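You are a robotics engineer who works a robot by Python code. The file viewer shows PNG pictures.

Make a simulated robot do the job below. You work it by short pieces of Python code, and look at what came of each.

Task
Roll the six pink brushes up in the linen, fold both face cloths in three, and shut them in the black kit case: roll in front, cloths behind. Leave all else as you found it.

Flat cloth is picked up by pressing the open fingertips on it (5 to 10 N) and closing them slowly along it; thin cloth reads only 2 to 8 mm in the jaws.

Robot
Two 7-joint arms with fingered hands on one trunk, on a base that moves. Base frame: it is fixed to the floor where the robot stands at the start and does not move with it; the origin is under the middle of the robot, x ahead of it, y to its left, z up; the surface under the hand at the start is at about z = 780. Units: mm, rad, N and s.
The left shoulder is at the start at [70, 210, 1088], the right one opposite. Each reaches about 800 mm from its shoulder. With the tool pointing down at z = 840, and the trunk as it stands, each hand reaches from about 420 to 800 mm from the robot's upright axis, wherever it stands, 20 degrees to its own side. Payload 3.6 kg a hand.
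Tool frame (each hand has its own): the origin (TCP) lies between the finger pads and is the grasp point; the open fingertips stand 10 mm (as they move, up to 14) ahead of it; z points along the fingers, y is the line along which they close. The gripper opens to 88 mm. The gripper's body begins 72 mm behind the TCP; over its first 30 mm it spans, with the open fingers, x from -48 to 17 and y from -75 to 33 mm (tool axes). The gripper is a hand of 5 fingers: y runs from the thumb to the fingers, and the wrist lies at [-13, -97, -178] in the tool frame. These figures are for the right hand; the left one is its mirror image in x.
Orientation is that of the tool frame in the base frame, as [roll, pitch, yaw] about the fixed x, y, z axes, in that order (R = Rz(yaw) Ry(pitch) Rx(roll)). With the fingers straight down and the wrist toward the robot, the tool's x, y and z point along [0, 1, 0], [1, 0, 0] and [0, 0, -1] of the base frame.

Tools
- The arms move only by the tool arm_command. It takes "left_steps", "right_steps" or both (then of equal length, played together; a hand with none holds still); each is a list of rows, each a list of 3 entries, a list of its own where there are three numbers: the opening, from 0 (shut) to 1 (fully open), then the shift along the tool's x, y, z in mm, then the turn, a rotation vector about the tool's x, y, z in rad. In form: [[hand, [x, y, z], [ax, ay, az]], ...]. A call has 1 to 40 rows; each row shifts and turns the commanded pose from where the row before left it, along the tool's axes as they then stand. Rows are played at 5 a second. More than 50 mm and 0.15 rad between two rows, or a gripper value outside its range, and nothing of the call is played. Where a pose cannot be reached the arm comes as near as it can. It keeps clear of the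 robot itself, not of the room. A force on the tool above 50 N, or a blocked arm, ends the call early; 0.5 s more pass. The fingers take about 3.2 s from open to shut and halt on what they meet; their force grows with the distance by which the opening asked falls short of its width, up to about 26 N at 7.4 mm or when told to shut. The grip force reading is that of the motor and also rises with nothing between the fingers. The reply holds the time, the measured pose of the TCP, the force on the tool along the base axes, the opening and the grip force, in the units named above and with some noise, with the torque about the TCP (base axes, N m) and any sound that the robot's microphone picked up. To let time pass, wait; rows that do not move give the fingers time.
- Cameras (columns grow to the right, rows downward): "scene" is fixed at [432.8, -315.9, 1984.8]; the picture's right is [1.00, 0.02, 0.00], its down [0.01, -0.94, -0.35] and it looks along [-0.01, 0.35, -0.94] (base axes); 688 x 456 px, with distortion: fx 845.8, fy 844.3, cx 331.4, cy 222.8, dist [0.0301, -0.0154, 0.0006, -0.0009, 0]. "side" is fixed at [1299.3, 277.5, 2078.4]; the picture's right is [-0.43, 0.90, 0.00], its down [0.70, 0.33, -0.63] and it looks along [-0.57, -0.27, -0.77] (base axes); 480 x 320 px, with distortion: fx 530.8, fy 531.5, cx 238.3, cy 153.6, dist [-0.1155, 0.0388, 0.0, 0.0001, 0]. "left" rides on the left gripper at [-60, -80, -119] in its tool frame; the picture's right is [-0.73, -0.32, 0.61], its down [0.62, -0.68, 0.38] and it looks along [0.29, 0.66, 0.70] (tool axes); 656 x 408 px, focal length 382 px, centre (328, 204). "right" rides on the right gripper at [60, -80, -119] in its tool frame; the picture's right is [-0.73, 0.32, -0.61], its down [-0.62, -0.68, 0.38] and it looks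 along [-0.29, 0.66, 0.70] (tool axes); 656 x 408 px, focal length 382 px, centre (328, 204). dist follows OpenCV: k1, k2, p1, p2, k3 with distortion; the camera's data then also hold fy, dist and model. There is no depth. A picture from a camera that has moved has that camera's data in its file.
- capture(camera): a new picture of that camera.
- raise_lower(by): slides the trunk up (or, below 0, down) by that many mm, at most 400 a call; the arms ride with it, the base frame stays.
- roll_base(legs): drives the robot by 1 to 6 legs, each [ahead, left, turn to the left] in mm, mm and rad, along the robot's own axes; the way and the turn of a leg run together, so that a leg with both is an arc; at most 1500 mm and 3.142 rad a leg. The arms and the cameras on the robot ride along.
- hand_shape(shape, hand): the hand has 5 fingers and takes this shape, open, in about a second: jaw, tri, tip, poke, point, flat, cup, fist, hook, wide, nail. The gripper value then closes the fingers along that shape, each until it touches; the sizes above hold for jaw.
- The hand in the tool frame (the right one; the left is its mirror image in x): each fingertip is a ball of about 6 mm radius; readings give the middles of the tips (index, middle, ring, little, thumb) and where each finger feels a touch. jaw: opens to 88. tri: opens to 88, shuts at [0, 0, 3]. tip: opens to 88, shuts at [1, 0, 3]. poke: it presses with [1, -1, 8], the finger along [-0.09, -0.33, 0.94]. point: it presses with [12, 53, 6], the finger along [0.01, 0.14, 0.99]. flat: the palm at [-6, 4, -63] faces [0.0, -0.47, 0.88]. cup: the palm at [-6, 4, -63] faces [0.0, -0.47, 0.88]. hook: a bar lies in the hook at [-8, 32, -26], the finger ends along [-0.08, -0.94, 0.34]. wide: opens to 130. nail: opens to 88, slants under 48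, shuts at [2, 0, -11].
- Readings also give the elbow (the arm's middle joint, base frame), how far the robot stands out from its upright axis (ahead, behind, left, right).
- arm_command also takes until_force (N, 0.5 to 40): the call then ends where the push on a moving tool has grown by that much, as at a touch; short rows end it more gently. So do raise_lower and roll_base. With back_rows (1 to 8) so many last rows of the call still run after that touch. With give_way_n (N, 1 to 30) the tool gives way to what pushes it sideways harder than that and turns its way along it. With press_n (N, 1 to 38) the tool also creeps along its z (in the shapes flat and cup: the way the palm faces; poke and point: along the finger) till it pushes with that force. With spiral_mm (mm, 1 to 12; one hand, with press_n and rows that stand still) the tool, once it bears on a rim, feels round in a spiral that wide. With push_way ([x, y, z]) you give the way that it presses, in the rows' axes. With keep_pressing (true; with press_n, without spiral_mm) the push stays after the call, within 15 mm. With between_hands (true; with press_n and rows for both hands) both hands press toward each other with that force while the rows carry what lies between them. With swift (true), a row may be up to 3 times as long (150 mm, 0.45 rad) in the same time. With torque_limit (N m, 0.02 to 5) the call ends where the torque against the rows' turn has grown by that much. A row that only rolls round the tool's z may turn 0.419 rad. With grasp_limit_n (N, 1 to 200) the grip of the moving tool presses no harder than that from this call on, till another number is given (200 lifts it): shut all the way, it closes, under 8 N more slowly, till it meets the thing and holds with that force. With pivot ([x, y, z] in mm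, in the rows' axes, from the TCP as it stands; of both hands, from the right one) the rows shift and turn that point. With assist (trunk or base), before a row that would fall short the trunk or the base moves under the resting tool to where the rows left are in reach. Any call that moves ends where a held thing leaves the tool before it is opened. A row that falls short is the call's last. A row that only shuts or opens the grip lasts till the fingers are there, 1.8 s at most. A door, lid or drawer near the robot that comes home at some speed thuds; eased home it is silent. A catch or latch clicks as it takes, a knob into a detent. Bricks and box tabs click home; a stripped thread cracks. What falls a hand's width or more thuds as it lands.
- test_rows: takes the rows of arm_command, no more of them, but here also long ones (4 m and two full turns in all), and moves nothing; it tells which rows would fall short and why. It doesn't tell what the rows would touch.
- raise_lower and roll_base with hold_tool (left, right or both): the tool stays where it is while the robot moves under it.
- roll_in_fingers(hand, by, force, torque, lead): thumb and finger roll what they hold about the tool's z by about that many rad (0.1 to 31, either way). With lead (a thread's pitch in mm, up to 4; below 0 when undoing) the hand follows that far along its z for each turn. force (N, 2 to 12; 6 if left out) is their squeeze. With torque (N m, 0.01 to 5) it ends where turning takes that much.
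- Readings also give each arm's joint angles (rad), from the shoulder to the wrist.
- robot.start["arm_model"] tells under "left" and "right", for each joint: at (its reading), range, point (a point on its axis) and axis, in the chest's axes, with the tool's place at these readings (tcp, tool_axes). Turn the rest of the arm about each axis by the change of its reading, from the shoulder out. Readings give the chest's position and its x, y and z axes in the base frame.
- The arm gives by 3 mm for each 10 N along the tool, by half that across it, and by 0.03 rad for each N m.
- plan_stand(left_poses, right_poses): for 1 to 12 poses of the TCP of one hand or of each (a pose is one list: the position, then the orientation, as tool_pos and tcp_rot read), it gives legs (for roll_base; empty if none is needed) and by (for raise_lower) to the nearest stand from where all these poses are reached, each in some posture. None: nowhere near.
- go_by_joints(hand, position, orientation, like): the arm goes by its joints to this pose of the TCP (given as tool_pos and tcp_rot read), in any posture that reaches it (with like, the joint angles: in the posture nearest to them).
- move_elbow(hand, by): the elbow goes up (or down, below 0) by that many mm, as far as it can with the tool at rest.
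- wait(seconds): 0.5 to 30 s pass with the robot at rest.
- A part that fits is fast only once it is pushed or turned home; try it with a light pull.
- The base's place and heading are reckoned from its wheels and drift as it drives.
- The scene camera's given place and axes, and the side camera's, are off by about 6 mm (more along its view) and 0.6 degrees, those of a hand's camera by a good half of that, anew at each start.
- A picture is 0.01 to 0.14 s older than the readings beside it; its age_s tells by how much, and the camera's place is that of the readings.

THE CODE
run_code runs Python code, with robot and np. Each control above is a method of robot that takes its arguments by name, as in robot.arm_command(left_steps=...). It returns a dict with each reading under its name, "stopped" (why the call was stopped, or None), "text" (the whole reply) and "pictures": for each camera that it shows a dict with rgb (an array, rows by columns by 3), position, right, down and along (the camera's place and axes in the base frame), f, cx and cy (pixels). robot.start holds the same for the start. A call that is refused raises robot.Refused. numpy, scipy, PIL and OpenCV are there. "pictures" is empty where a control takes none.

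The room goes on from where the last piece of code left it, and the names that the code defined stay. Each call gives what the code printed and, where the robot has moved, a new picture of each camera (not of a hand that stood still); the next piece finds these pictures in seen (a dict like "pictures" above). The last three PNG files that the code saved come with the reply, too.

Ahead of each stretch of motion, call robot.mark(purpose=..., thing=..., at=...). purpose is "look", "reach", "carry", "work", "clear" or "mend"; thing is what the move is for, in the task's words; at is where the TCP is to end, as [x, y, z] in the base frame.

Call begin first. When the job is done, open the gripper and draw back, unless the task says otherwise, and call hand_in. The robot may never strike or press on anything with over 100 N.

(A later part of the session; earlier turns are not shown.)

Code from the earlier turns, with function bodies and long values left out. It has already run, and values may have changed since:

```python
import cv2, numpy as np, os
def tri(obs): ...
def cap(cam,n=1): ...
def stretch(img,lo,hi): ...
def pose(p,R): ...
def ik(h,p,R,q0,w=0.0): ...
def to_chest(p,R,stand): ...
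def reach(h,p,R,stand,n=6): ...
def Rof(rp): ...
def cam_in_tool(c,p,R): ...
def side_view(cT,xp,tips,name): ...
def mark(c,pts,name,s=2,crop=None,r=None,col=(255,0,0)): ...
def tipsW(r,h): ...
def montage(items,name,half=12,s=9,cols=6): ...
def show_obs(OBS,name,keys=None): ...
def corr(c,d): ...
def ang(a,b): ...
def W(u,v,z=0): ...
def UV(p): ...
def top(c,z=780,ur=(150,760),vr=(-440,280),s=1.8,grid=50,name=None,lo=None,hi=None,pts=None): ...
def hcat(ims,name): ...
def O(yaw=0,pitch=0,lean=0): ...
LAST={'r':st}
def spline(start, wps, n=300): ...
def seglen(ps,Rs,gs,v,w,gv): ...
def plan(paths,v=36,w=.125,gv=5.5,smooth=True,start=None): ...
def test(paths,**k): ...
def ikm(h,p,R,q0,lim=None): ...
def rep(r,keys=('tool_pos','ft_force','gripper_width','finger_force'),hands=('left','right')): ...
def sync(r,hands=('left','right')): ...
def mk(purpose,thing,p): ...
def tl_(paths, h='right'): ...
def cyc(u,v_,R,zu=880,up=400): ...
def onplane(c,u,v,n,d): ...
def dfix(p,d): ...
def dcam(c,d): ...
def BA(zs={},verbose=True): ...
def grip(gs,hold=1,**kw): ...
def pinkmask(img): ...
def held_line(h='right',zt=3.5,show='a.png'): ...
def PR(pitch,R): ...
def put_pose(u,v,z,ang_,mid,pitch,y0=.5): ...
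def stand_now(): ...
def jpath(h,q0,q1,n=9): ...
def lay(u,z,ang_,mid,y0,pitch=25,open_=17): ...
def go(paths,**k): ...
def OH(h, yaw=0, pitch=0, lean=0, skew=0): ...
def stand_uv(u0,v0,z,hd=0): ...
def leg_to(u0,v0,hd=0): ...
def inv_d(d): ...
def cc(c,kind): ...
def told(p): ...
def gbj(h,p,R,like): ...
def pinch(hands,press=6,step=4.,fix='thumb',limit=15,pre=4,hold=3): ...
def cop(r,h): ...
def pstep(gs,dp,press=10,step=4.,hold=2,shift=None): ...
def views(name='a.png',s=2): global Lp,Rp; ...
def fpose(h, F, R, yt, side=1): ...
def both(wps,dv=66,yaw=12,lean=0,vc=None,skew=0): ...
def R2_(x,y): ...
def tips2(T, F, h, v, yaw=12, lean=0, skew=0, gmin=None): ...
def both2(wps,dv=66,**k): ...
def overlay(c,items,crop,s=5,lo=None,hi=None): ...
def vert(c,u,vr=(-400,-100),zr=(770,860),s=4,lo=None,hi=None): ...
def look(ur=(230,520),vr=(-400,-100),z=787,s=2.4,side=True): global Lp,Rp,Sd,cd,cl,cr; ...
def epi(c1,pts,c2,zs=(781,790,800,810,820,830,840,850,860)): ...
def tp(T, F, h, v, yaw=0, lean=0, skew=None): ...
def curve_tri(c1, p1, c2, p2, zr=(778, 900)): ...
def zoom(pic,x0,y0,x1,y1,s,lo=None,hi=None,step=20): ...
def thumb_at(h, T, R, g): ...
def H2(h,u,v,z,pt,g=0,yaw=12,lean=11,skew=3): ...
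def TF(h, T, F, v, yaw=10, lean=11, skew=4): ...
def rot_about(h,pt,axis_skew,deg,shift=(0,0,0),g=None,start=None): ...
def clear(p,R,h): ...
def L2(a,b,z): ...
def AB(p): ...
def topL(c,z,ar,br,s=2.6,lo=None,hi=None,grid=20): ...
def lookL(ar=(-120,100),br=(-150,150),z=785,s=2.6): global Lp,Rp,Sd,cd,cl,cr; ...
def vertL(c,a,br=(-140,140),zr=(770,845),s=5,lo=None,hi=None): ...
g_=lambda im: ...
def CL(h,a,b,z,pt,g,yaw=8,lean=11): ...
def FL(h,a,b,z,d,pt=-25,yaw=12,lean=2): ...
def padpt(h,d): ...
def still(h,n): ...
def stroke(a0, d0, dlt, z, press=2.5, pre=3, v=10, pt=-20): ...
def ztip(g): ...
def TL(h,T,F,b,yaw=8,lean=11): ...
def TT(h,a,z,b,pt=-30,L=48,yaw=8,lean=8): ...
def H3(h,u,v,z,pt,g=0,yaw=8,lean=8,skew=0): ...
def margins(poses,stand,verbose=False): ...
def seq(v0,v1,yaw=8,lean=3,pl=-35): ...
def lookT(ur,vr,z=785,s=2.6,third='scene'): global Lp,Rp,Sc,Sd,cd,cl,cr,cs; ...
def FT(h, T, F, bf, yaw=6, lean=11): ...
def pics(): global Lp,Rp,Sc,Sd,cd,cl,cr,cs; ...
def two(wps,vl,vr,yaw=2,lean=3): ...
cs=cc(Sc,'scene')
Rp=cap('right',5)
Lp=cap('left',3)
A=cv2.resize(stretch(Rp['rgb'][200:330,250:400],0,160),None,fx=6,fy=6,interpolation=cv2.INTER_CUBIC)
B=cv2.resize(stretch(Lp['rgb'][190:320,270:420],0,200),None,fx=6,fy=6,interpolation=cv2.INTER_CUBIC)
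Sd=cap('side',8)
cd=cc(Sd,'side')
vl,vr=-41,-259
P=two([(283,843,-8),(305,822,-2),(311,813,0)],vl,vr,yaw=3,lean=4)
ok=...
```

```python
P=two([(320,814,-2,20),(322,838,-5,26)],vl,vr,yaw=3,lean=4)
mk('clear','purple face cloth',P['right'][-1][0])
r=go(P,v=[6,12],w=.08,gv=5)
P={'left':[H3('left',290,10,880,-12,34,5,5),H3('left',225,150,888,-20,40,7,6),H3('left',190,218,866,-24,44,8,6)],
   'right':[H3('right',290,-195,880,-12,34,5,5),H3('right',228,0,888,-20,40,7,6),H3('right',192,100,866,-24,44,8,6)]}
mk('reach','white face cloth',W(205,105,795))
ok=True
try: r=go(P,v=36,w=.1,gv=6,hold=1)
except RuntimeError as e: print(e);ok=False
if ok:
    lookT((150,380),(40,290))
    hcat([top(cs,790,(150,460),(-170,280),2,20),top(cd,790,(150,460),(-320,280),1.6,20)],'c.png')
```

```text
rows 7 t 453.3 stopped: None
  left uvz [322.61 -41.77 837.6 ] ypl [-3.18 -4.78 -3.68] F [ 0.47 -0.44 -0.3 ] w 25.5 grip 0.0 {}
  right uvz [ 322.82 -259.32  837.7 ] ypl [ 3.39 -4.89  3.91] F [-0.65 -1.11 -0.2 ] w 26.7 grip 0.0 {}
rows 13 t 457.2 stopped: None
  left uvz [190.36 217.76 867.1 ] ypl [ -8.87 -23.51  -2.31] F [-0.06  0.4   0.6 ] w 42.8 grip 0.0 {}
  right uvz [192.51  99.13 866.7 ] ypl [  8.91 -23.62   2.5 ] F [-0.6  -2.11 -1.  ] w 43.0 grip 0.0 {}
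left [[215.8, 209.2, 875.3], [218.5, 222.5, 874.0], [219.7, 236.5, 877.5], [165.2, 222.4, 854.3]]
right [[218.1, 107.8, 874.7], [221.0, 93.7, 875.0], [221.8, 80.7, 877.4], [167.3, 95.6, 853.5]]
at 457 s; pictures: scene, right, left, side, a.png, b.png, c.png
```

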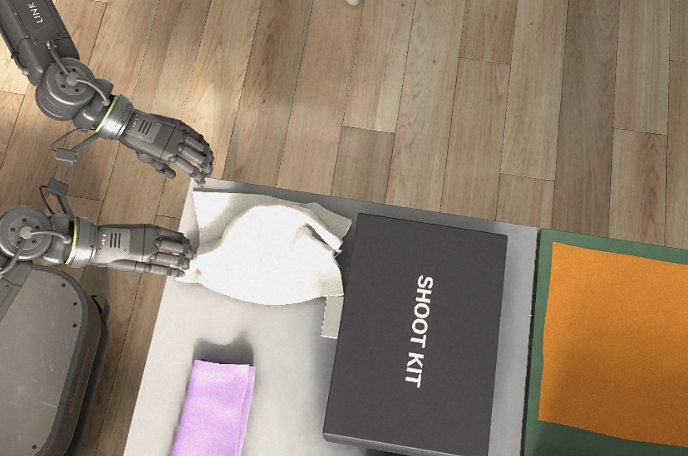

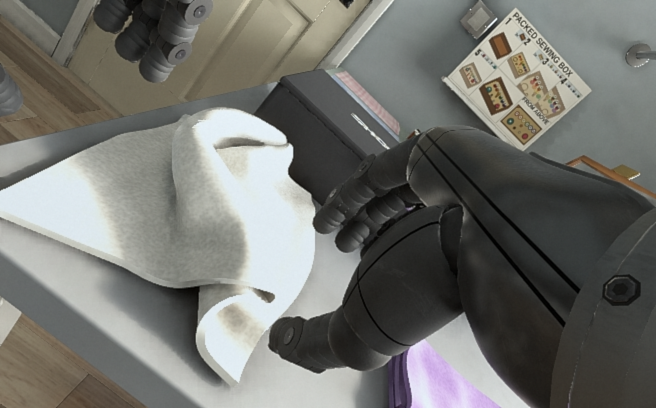

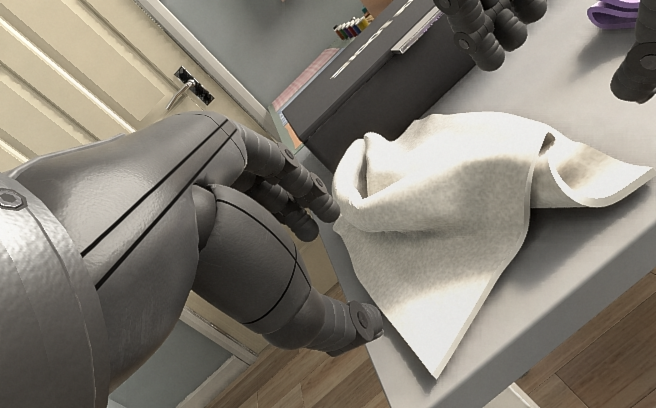

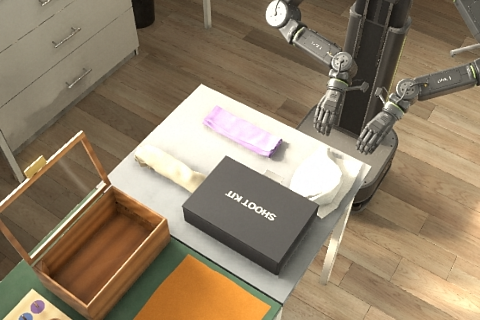

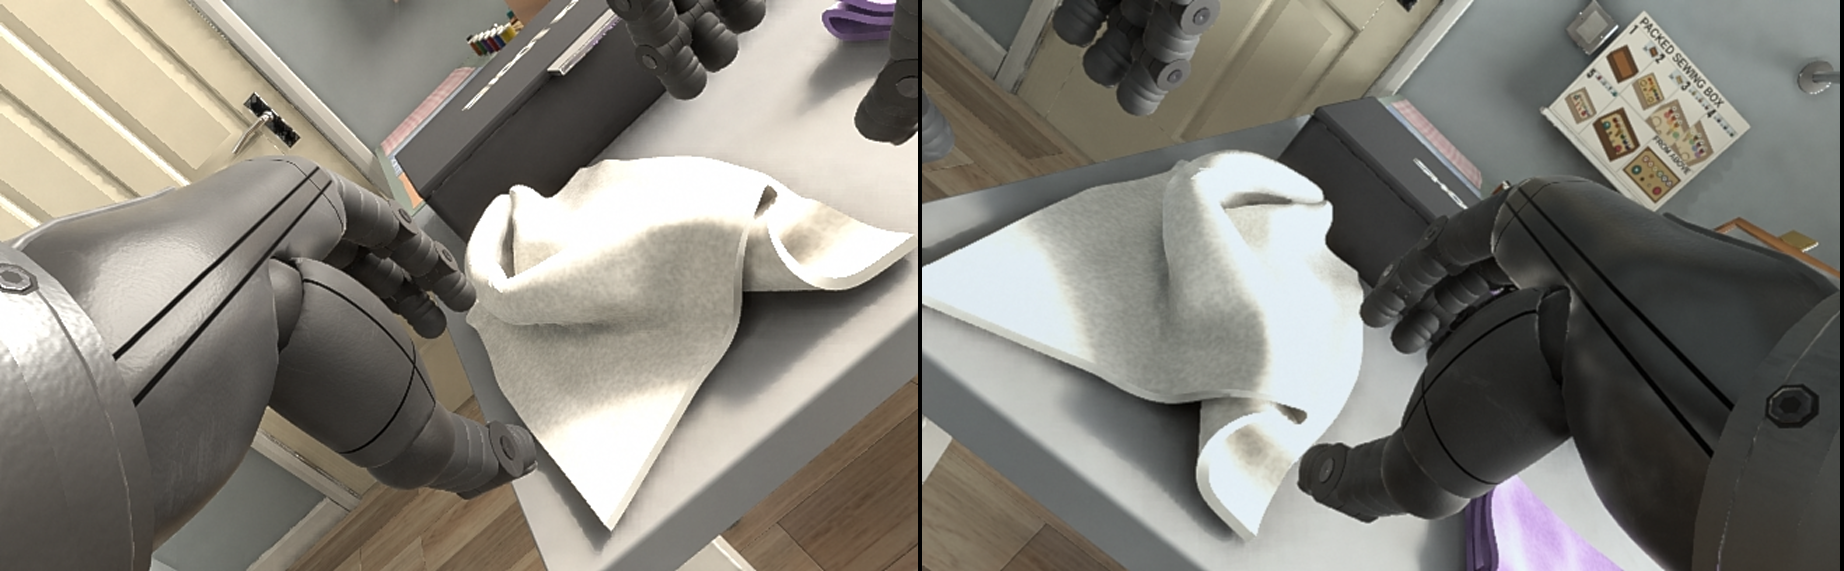

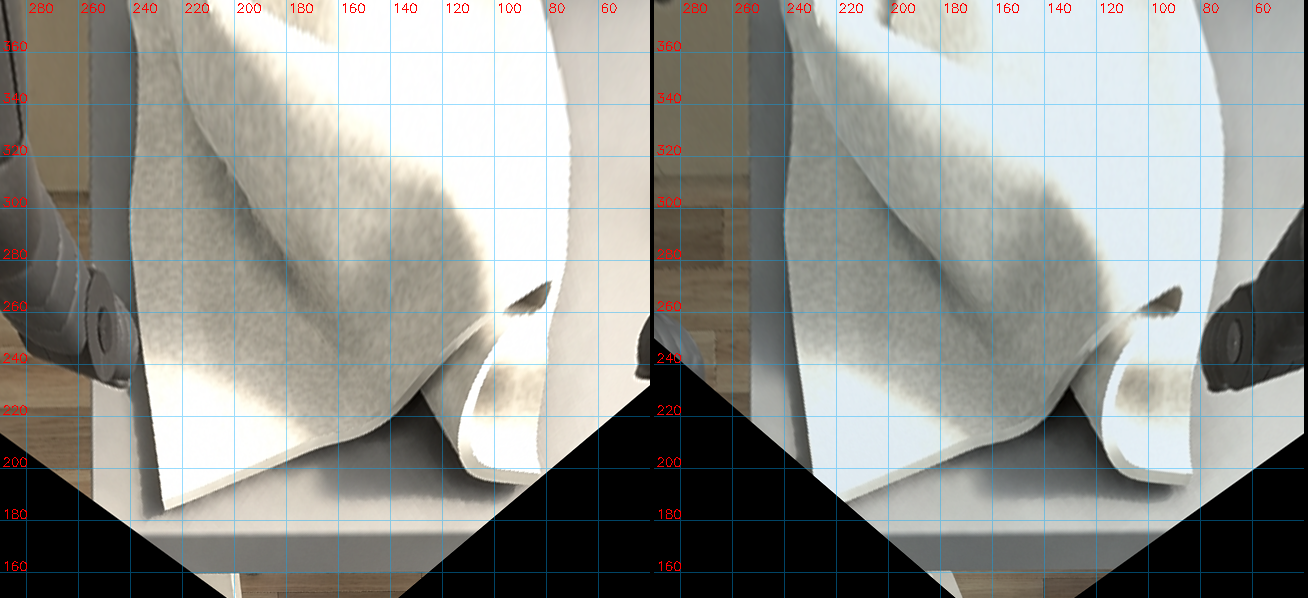

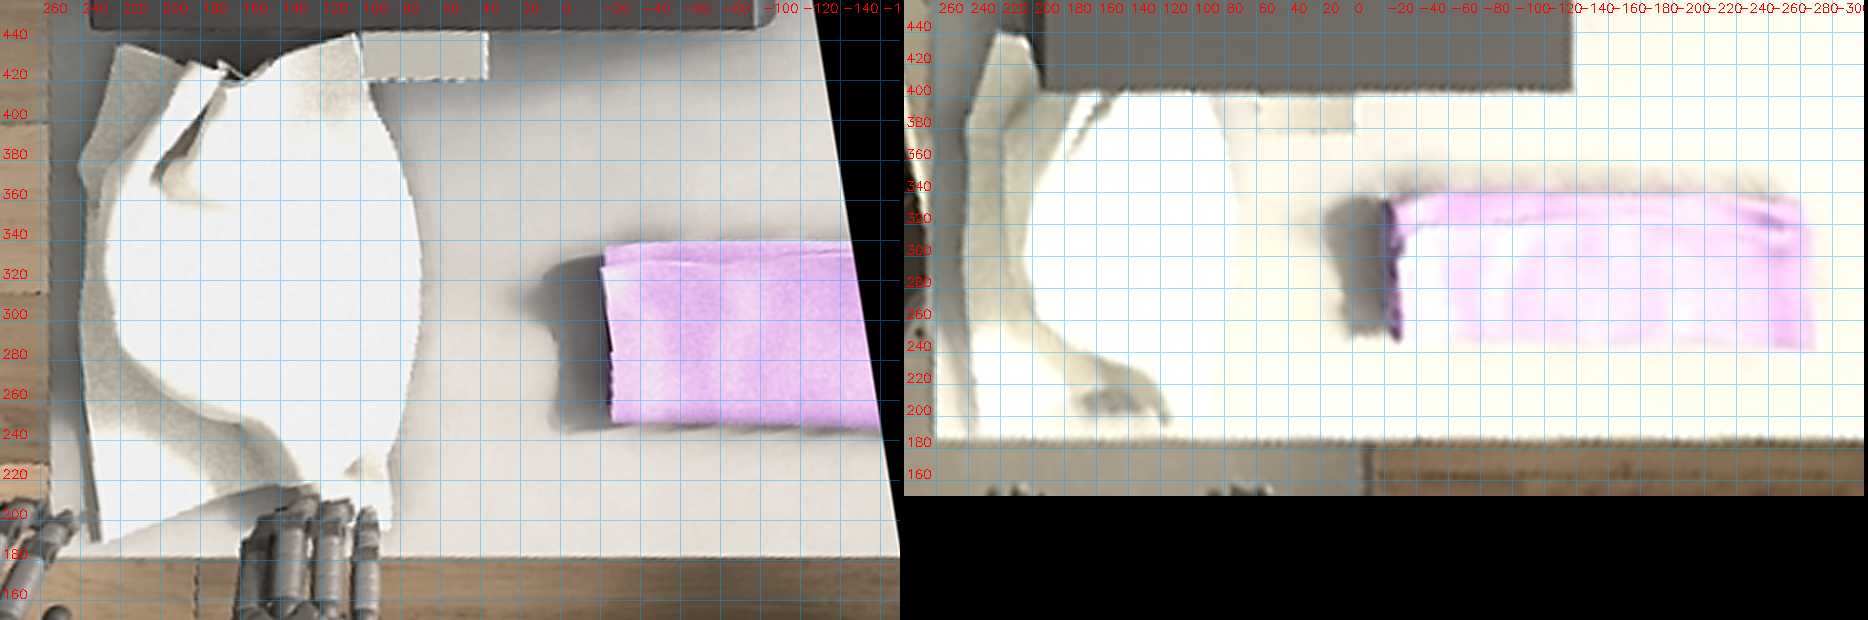

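```python
sync(LAST['r'])
vl,vr=212,97
P={'left':[FT('left',(160,800),(210,822),vl,6,9),FT('left',(162,770),(216,792),vl,6,10)],'right':[FT('right',(158,800),(206,822),vr-2,6,9),FT('right',(162,770),(216,792),vr,6,10)]}
mk('reach','white face cloth',P['right'][-1][0])
r=go(P,v=[16,8],w=.1,gv=6,hold=1)
lookT((150,330),(40,290))
```

```text
rows 9 t 459.4 stopped: None
  left uvz [188.9  215.32 783.8 ] ypl [ -6.43 -22.21  -7.49] F [-0.24  0.27  0.8 ] w 45.5 grip 0.1 {}
  right uvz [187.64  93.67 784.8 ] ypl [  6.38 -22.19   7.8 ] F [-0.49 -2.19 -0.3 ] w 45.3 grip 0.0 {}
left [[216.6, 206.7, 792.7], [219.2, 220.6, 790.4], [219.9, 236.4, 791.6], [161.3, 217.7, 770.2]]
right [[214.3, 102.6, 792.9], [217.4, 87.3, 791.6], [219.1, 74.2, 793.9], [160.5, 91.4, 771.6]]
at 459 s; pictures: scene, right, left, side, a.png, b.png, c.png
```

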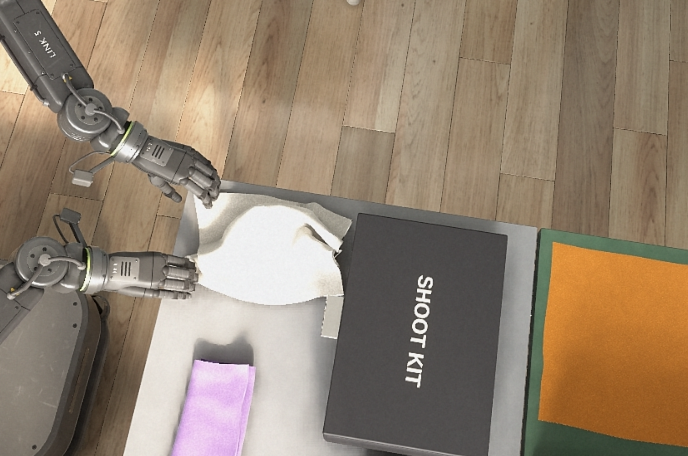

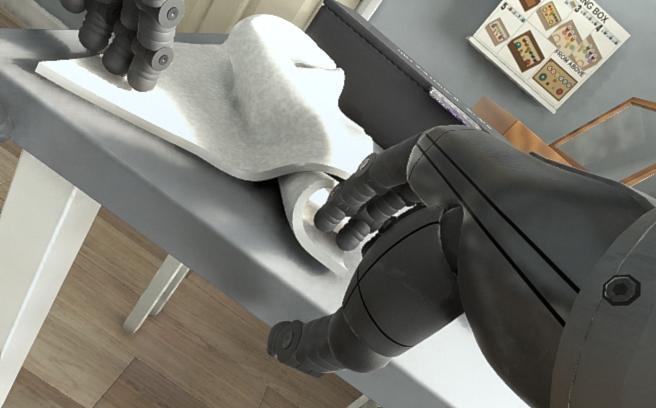

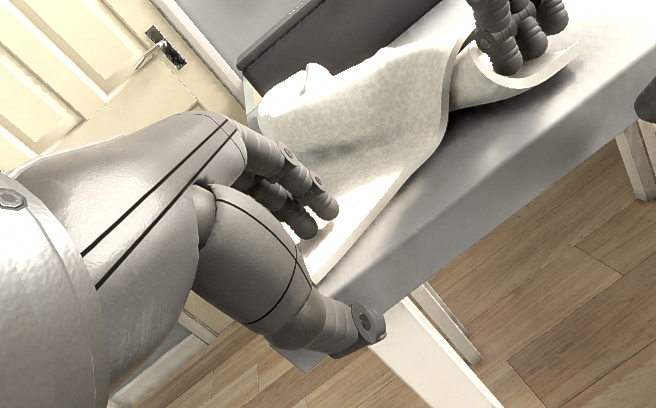

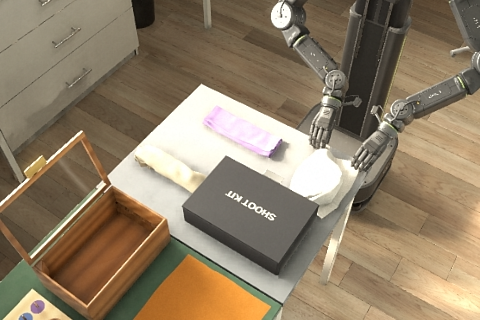

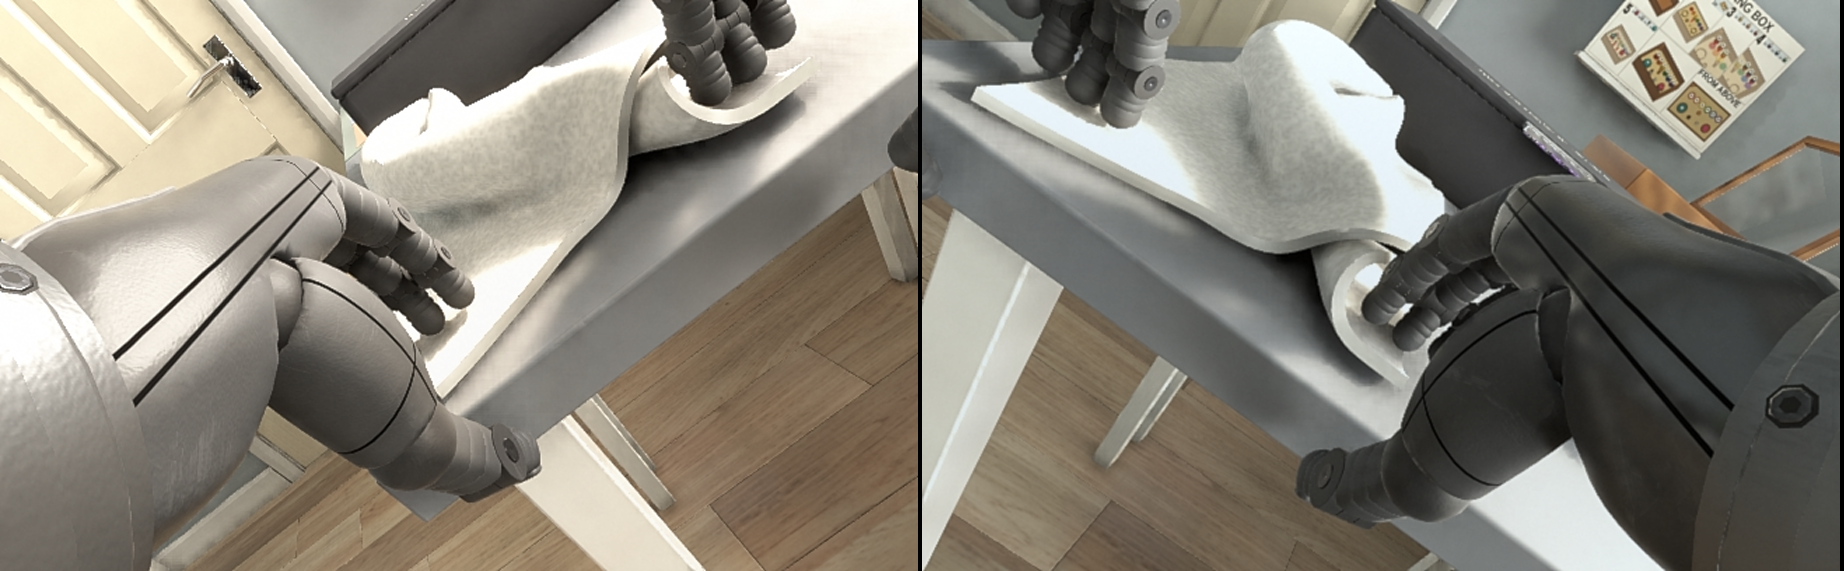

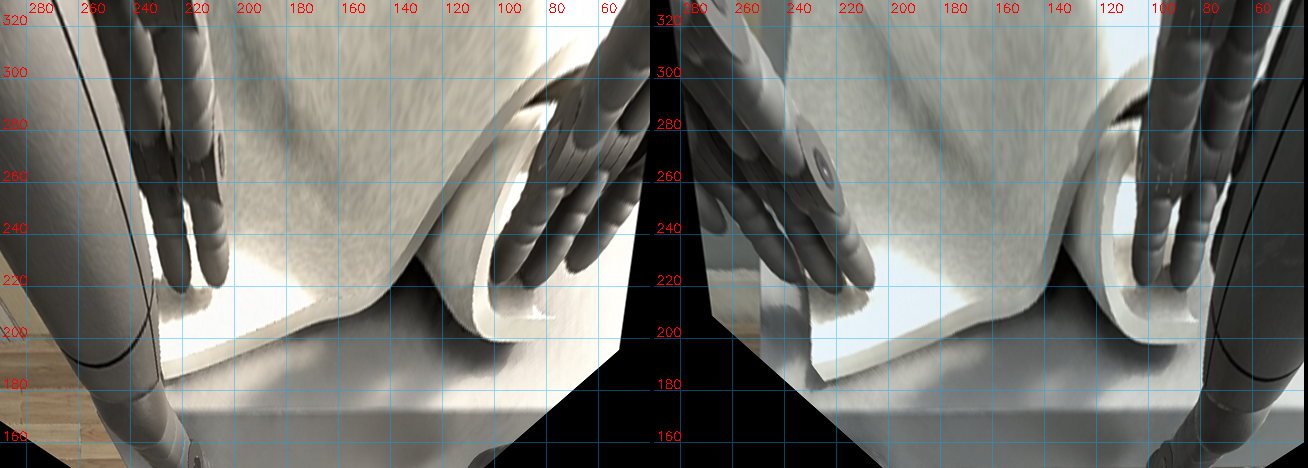

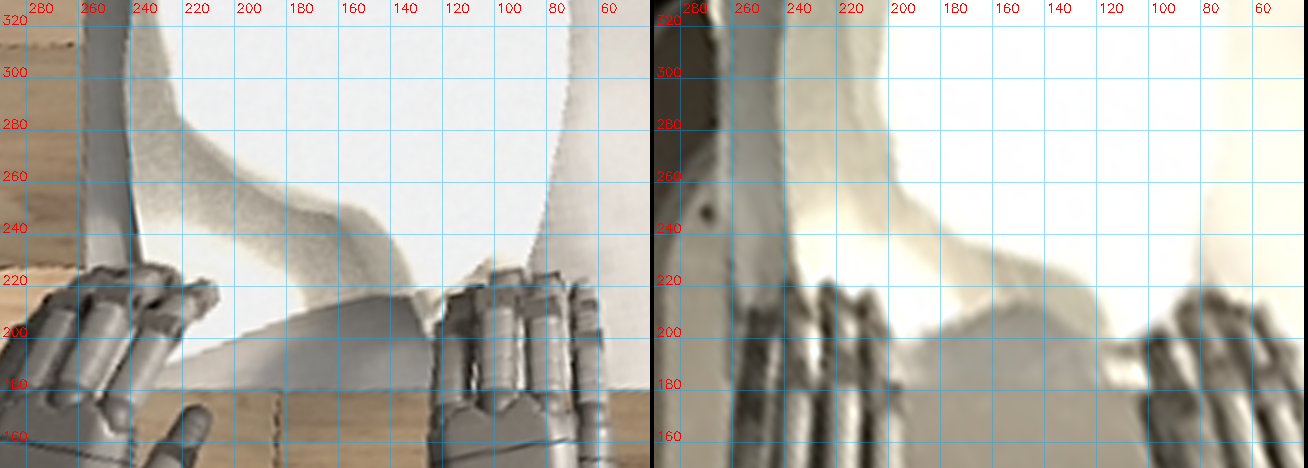

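```python
import time, inspect
lookT((140,460),(-20,290),z=787,s=2.4)
print(LAST['r']['text'])
```

```text
left [[216.6, 206.7, 792.7], [219.2, 220.6, 790.4], [219.9, 236.4, 791.6], [161.3, 217.7, 770.2]]
right [[214.3, 102.6, 792.9], [217.4, 87.3, 791.6], [219.1, 74.2, 793.9], [160.5, 91.4, 771.6]]
time: 459.4
left_tool_pos: [218.0, 185.8, 783.8]
left_tcp_rot: [2.751, 0.121, 1.264]
left_ft_force: [-0.2, 0.3, 0.8]
left_torque: [0.01, 0.01, -0.05]
left_gripper_width: 45.5
left_finger_force: 0.1
left_shape: wide
left_fingertips: [[-5.1, 29.8, 3.2], [9.2, 29.8, 3.9], [24.7, 29.3, 0.3], [35.6, 30.7, -9.9], [-0.4, -30.8, 2.2]]
left_joint angles: [0.384, 0.902, -1.147, 1.663, -0.515, -0.487, 1.728]
left_elbow: [-92.0, 447.0, 1060.0]
right_tool_pos: [199.2, 65.6, 784.8]
right_tcp_rot: [2.751, -0.126, 1.589]
right_ft_force: [-0.8, -2.1, -0.3]
right_torque: [0.2, -0.07, 0.2]
right_gripper_width: 45.3
right_finger_force: 0.0
right_shape: wide
right_fingertips: [[5.5, 28.5, 3.7], [-10.2, 29.3, 3.2], [-23.0, 30.4, -0.6], [-36.2, 31.9, -9.5], [0.5, -30.2, 2.0]]
right_joint angles: [0.52, 0.103, -1.332, 1.326, -0.511, -0.955, 1.557]
right_elbow: [-113.0, -204.0, 987.0]
left joints allow a turn about the tool's z of: [5.236, -1.745]
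right joints allow a turn about the tool's z of: [0.524, -2.967]
trunk travel left (down, up): [-786.0, 154.0]
robot x, y, heading: [-313.4, 40.0, -0.137]
stands out: [550.0, 270.0, 510.0, 280.0]
chest position: [-307.6, 40.0, 1251.0]
chest axes: [[0.9906, -0.1366, -0.0021], [0.1366, 0.9906, -0.0012], [0.0022, 0.0009, 1.0]]
at 459 s; pictures: a.png, b.png, c.png
```

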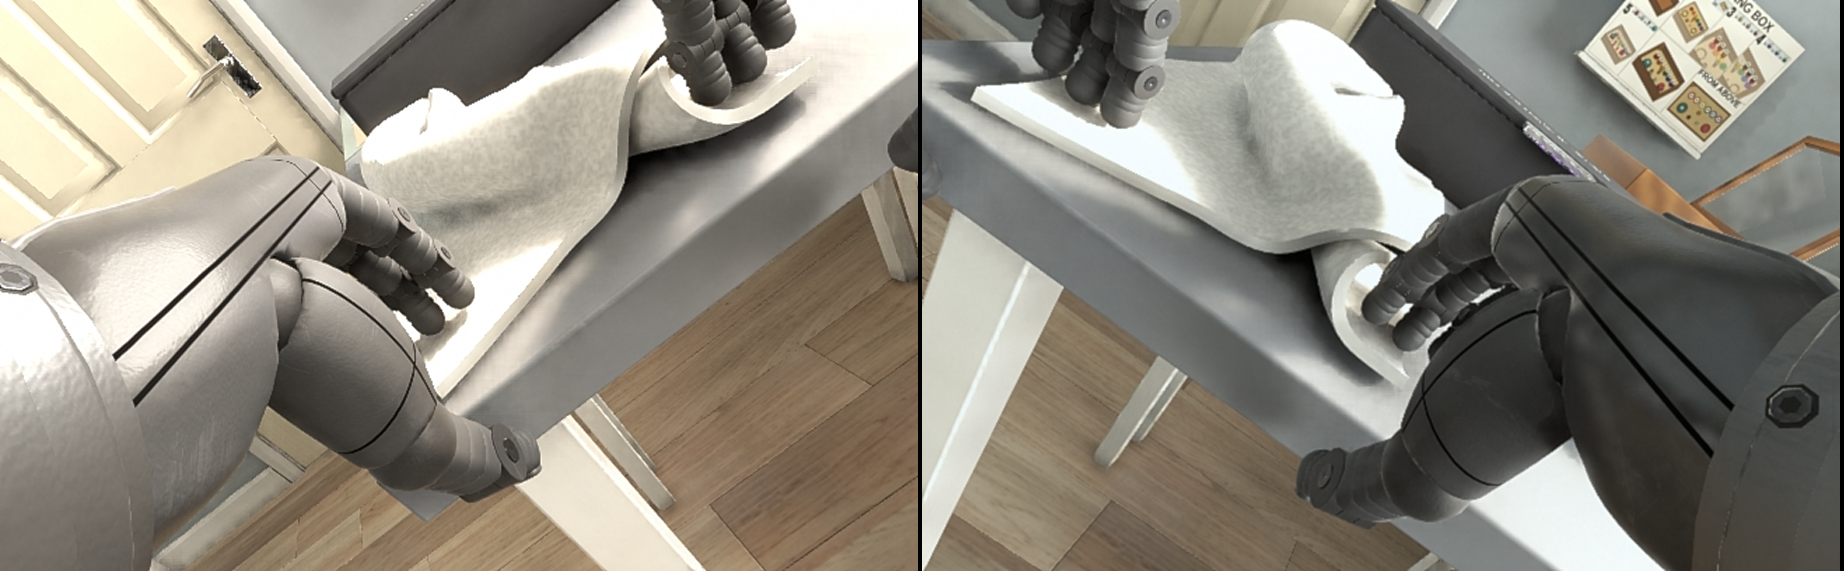

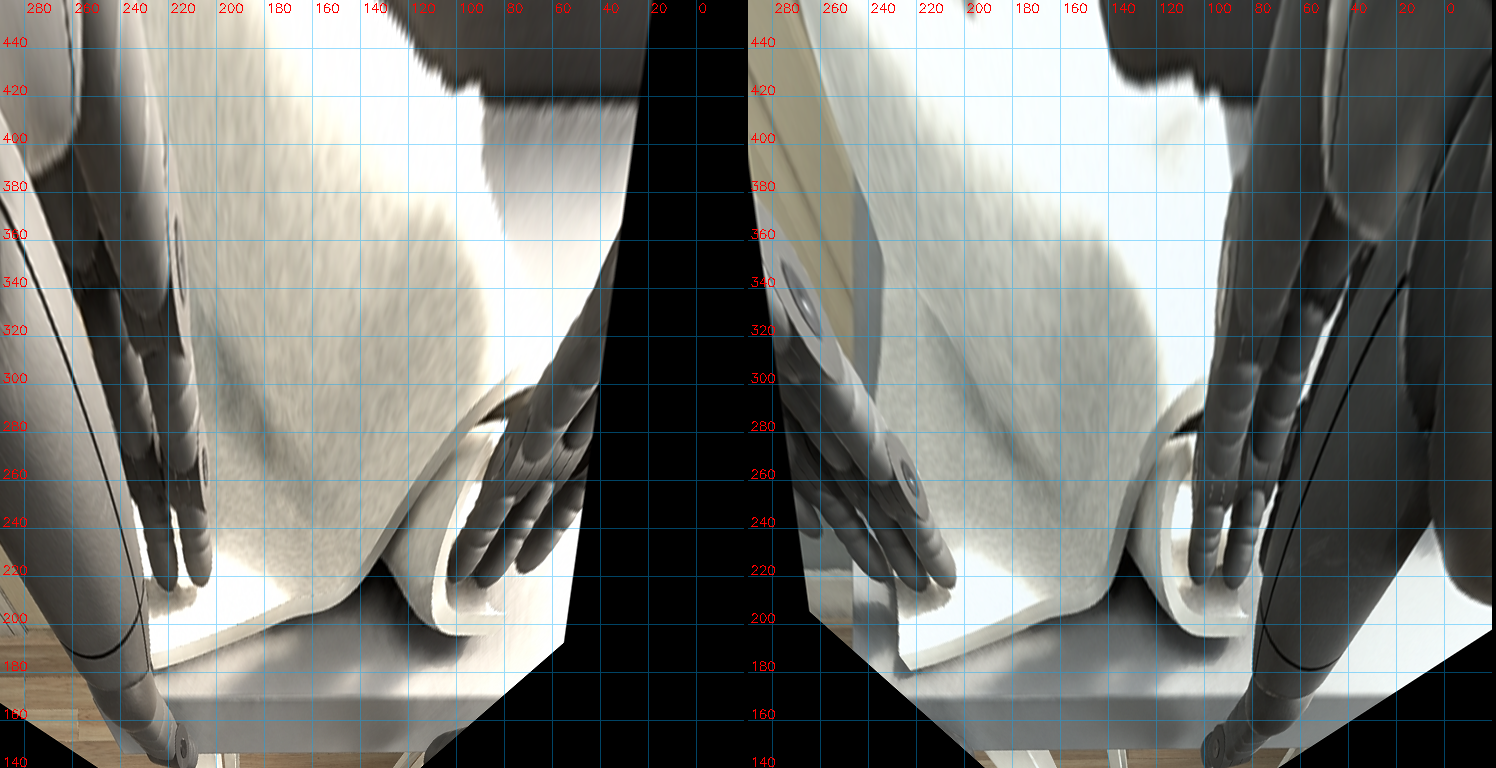

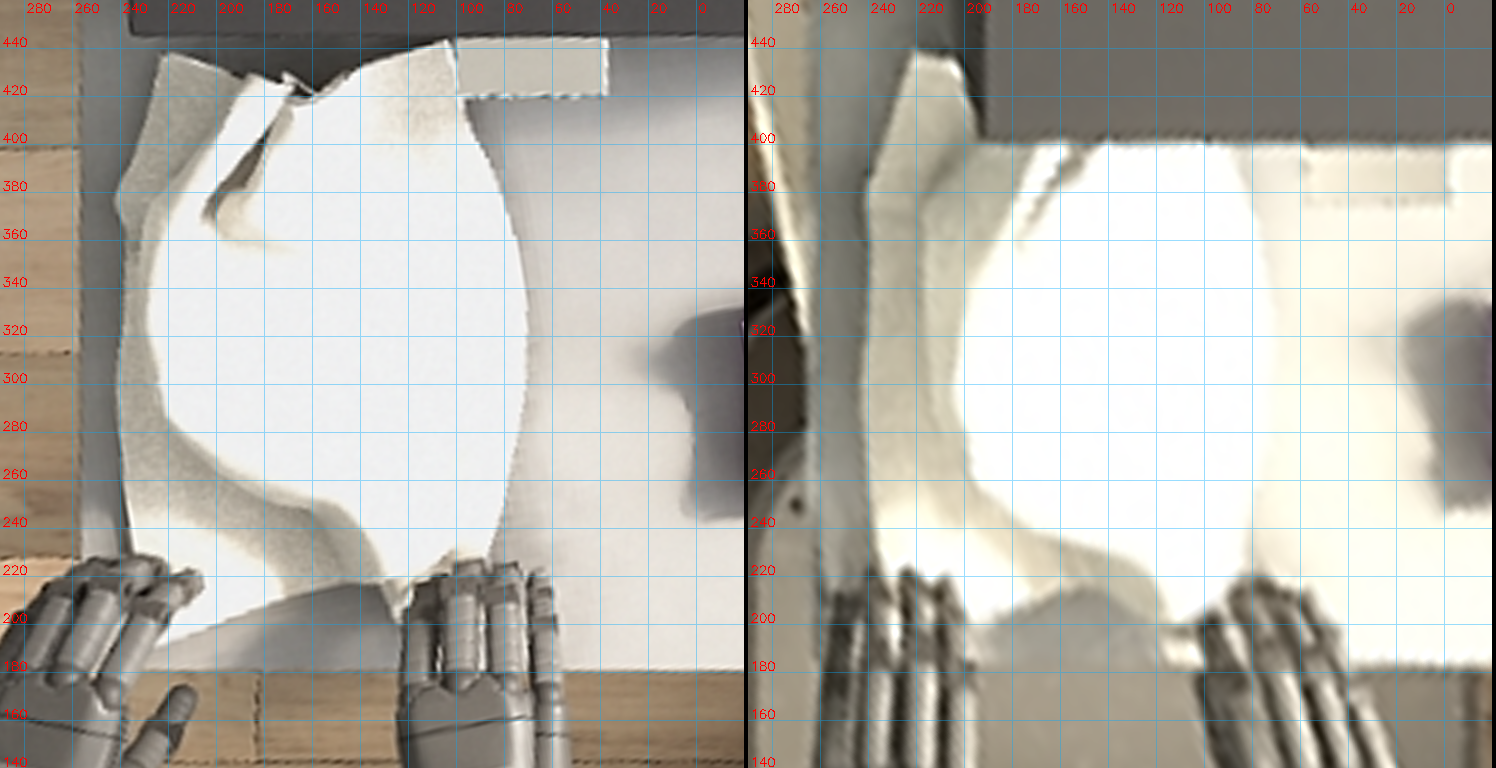

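```python
print(vl,vr)
sync(LAST['r'])
path=[((163,770),(215,790.2),10),((161,767.5),(195,790),11),((159,767.5),(184,790),12)]
P={h:[FT(h,T,F,v,6,l) for T,F,l in path] for h,v in(('left',vl),('right',vr))}
mk('work','white face cloth',P['left'][-1][0])
r=go(P,v=8)
lookT((120,440),(-20,290),z=785,s=2.4)
```

```text
212 97
rows 5 t 461.0 stopped: None
  left uvz [169.31 214.49 780.6 ] ypl [ -7.72 -41.88  -6.86] F [1.23 0.58 1.7 ] w 24.4 grip 7.1 {}
  right uvz [169.92  93.91 781.  ] ypl [  7.99 -41.61   6.6 ] F [ 0.32 -3.59 -1.  ] w 23.7 grip 1.3 {}
left [[182.1, 207.5, 789.8], [186.1, 221.2, 790.2], [185.7, 235.6, 788.2], [159.1, 216.1, 770.2]]
right [[183.4, 100.7, 790.5], [187.5, 86.9, 789.2], [186.6, 73.1, 789.5], [159.1, 92.6, 767.5]]
at 461 s; pictures: scene, right, left, side, a.png, b.png, c.png
```

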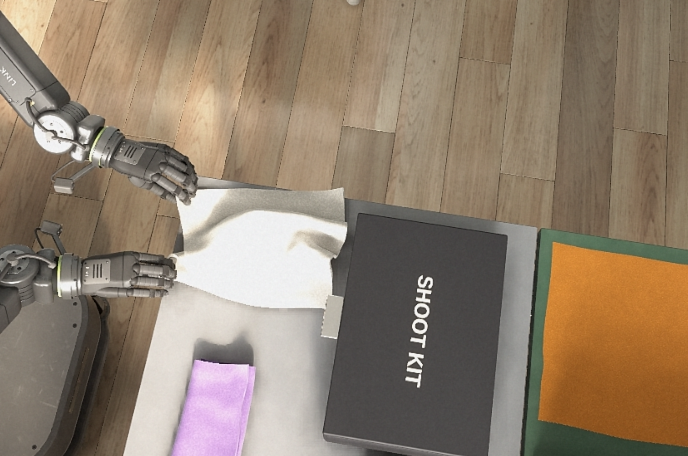

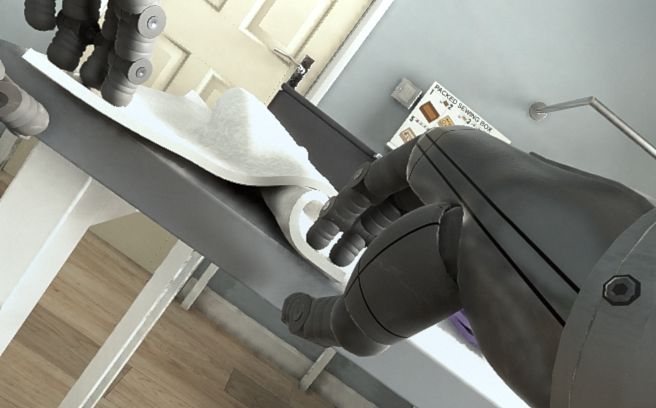

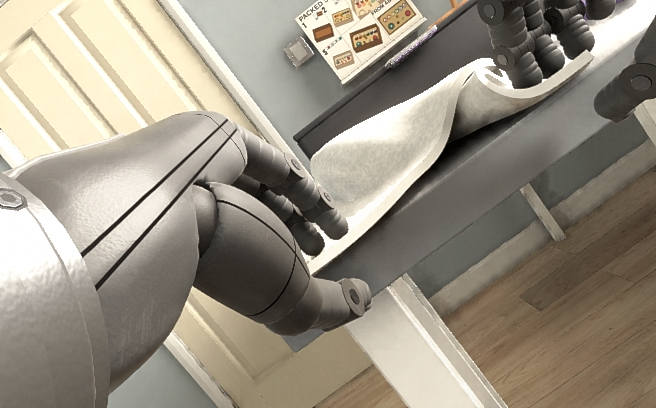

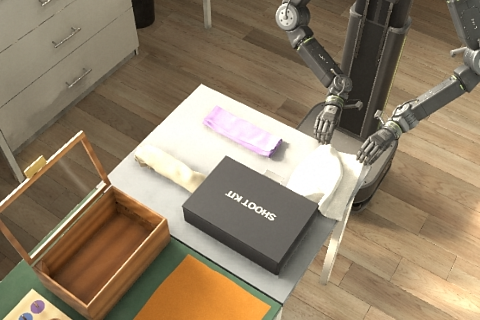

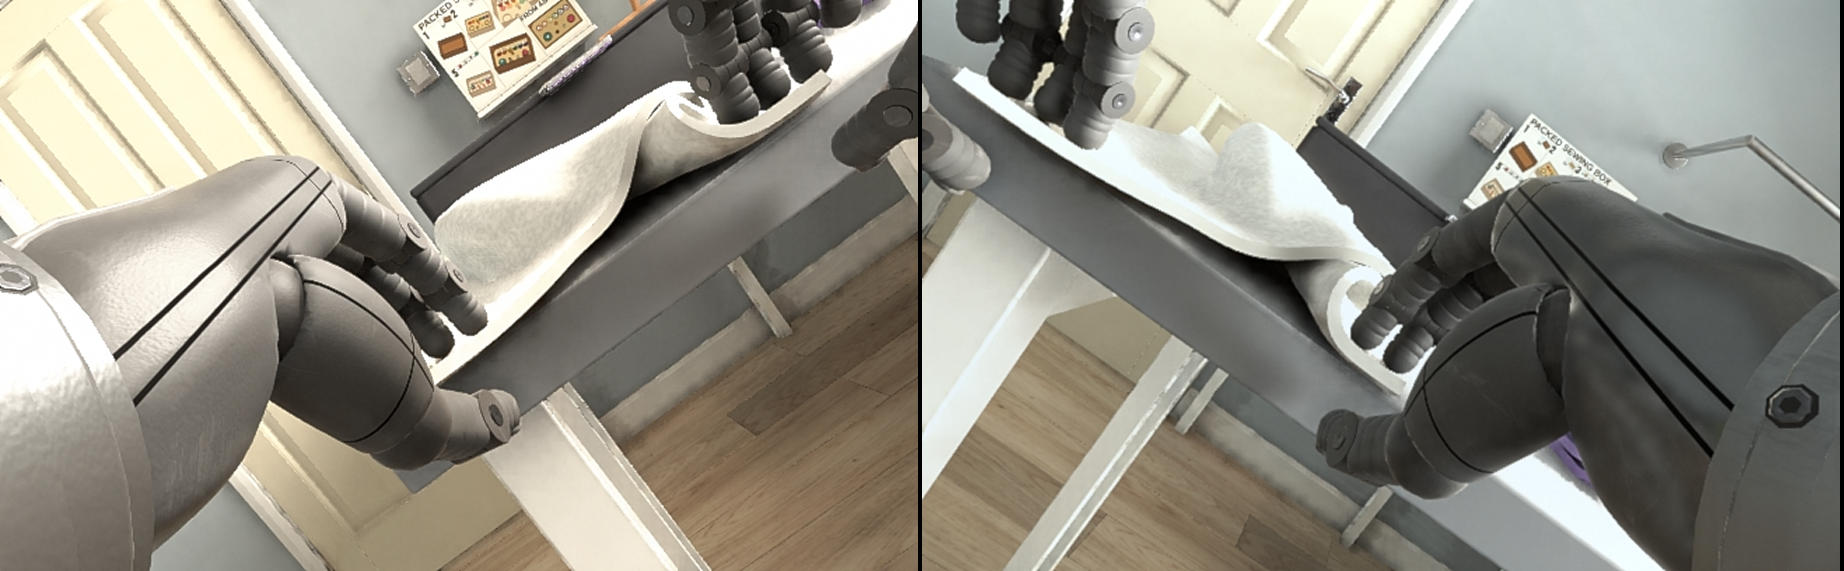

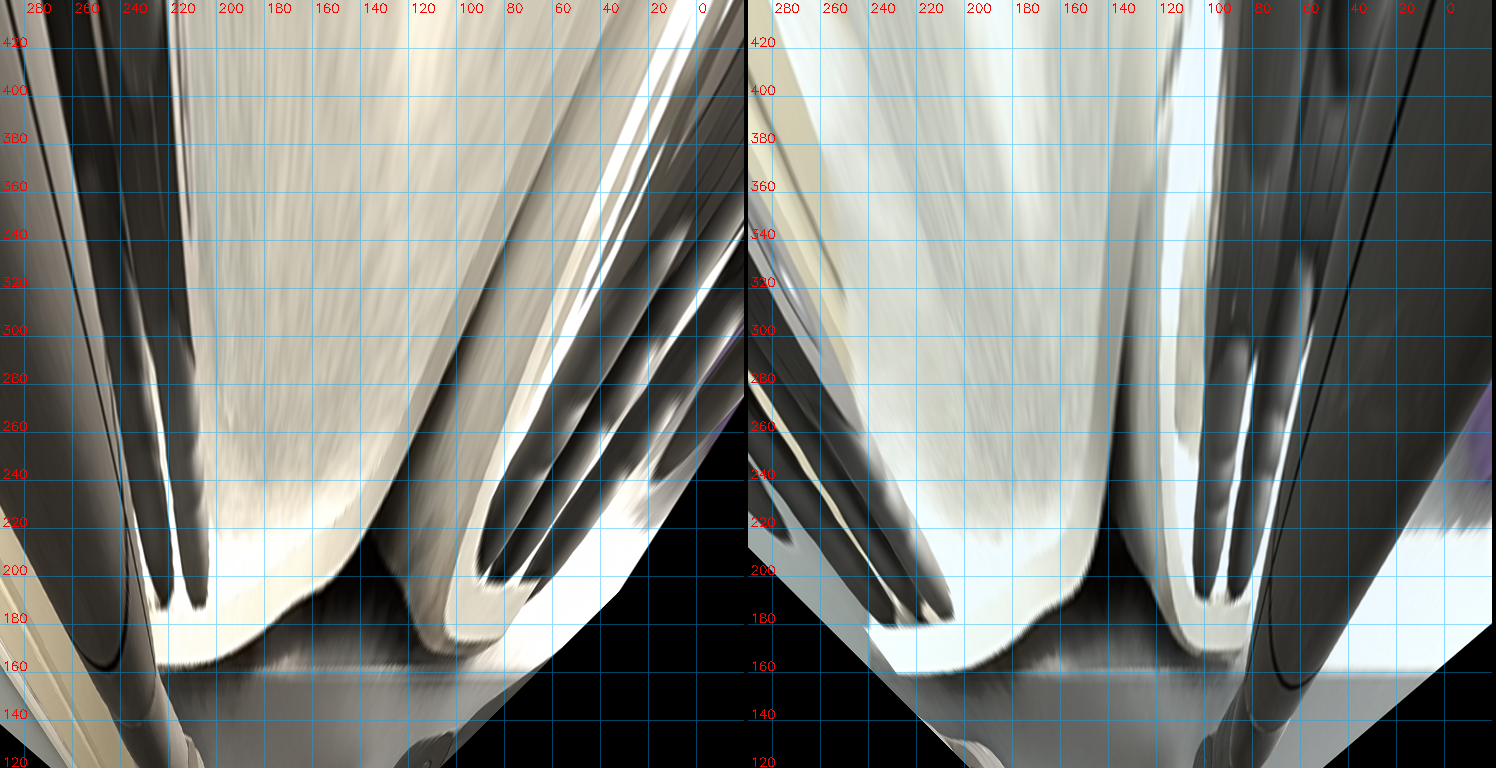

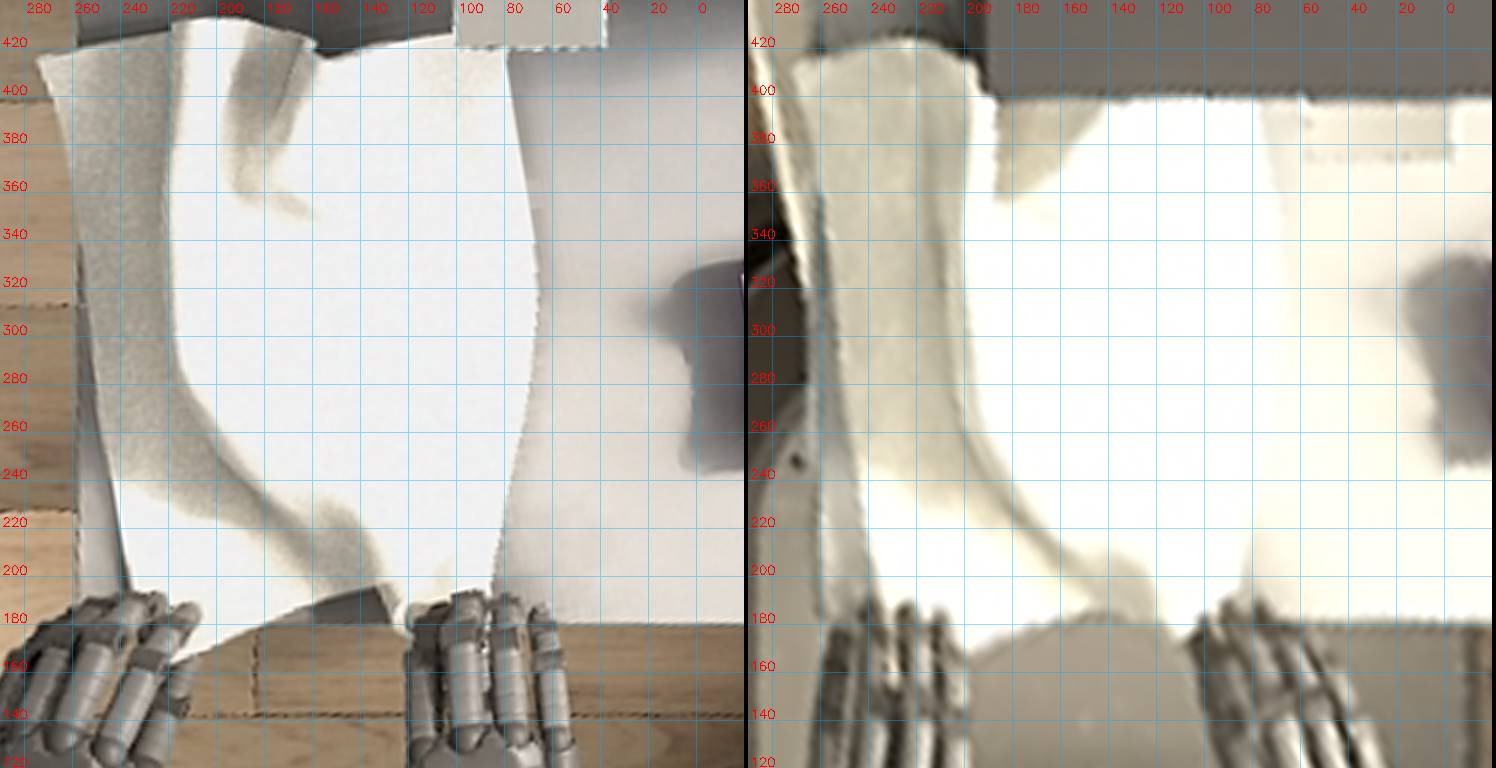

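```python
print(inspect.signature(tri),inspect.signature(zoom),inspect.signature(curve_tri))
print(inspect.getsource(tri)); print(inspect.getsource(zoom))
a=zoom(Lp,440,0,656,130,4);b=zoom(Rp,250,170,400,330,4)
hcat([a,b],'a.png')
```

```text
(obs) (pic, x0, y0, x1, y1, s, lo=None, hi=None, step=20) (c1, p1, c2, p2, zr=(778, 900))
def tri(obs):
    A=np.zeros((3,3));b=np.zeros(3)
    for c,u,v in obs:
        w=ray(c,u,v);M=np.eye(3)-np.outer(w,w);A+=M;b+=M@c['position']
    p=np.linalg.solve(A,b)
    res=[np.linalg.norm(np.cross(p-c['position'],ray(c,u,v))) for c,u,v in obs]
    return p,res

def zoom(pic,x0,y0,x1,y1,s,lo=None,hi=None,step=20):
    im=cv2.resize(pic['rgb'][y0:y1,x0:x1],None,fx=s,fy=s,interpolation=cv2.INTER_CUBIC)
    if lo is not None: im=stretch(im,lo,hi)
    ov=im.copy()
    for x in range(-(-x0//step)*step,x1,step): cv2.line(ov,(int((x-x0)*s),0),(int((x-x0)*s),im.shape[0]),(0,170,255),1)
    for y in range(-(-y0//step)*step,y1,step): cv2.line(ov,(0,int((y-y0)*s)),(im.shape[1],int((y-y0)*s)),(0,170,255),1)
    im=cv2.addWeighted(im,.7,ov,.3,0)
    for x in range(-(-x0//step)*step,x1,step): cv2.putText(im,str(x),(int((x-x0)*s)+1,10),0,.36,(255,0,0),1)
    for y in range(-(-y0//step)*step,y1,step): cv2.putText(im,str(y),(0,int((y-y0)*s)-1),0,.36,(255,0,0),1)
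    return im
at 461 s; pictures: a.png
```

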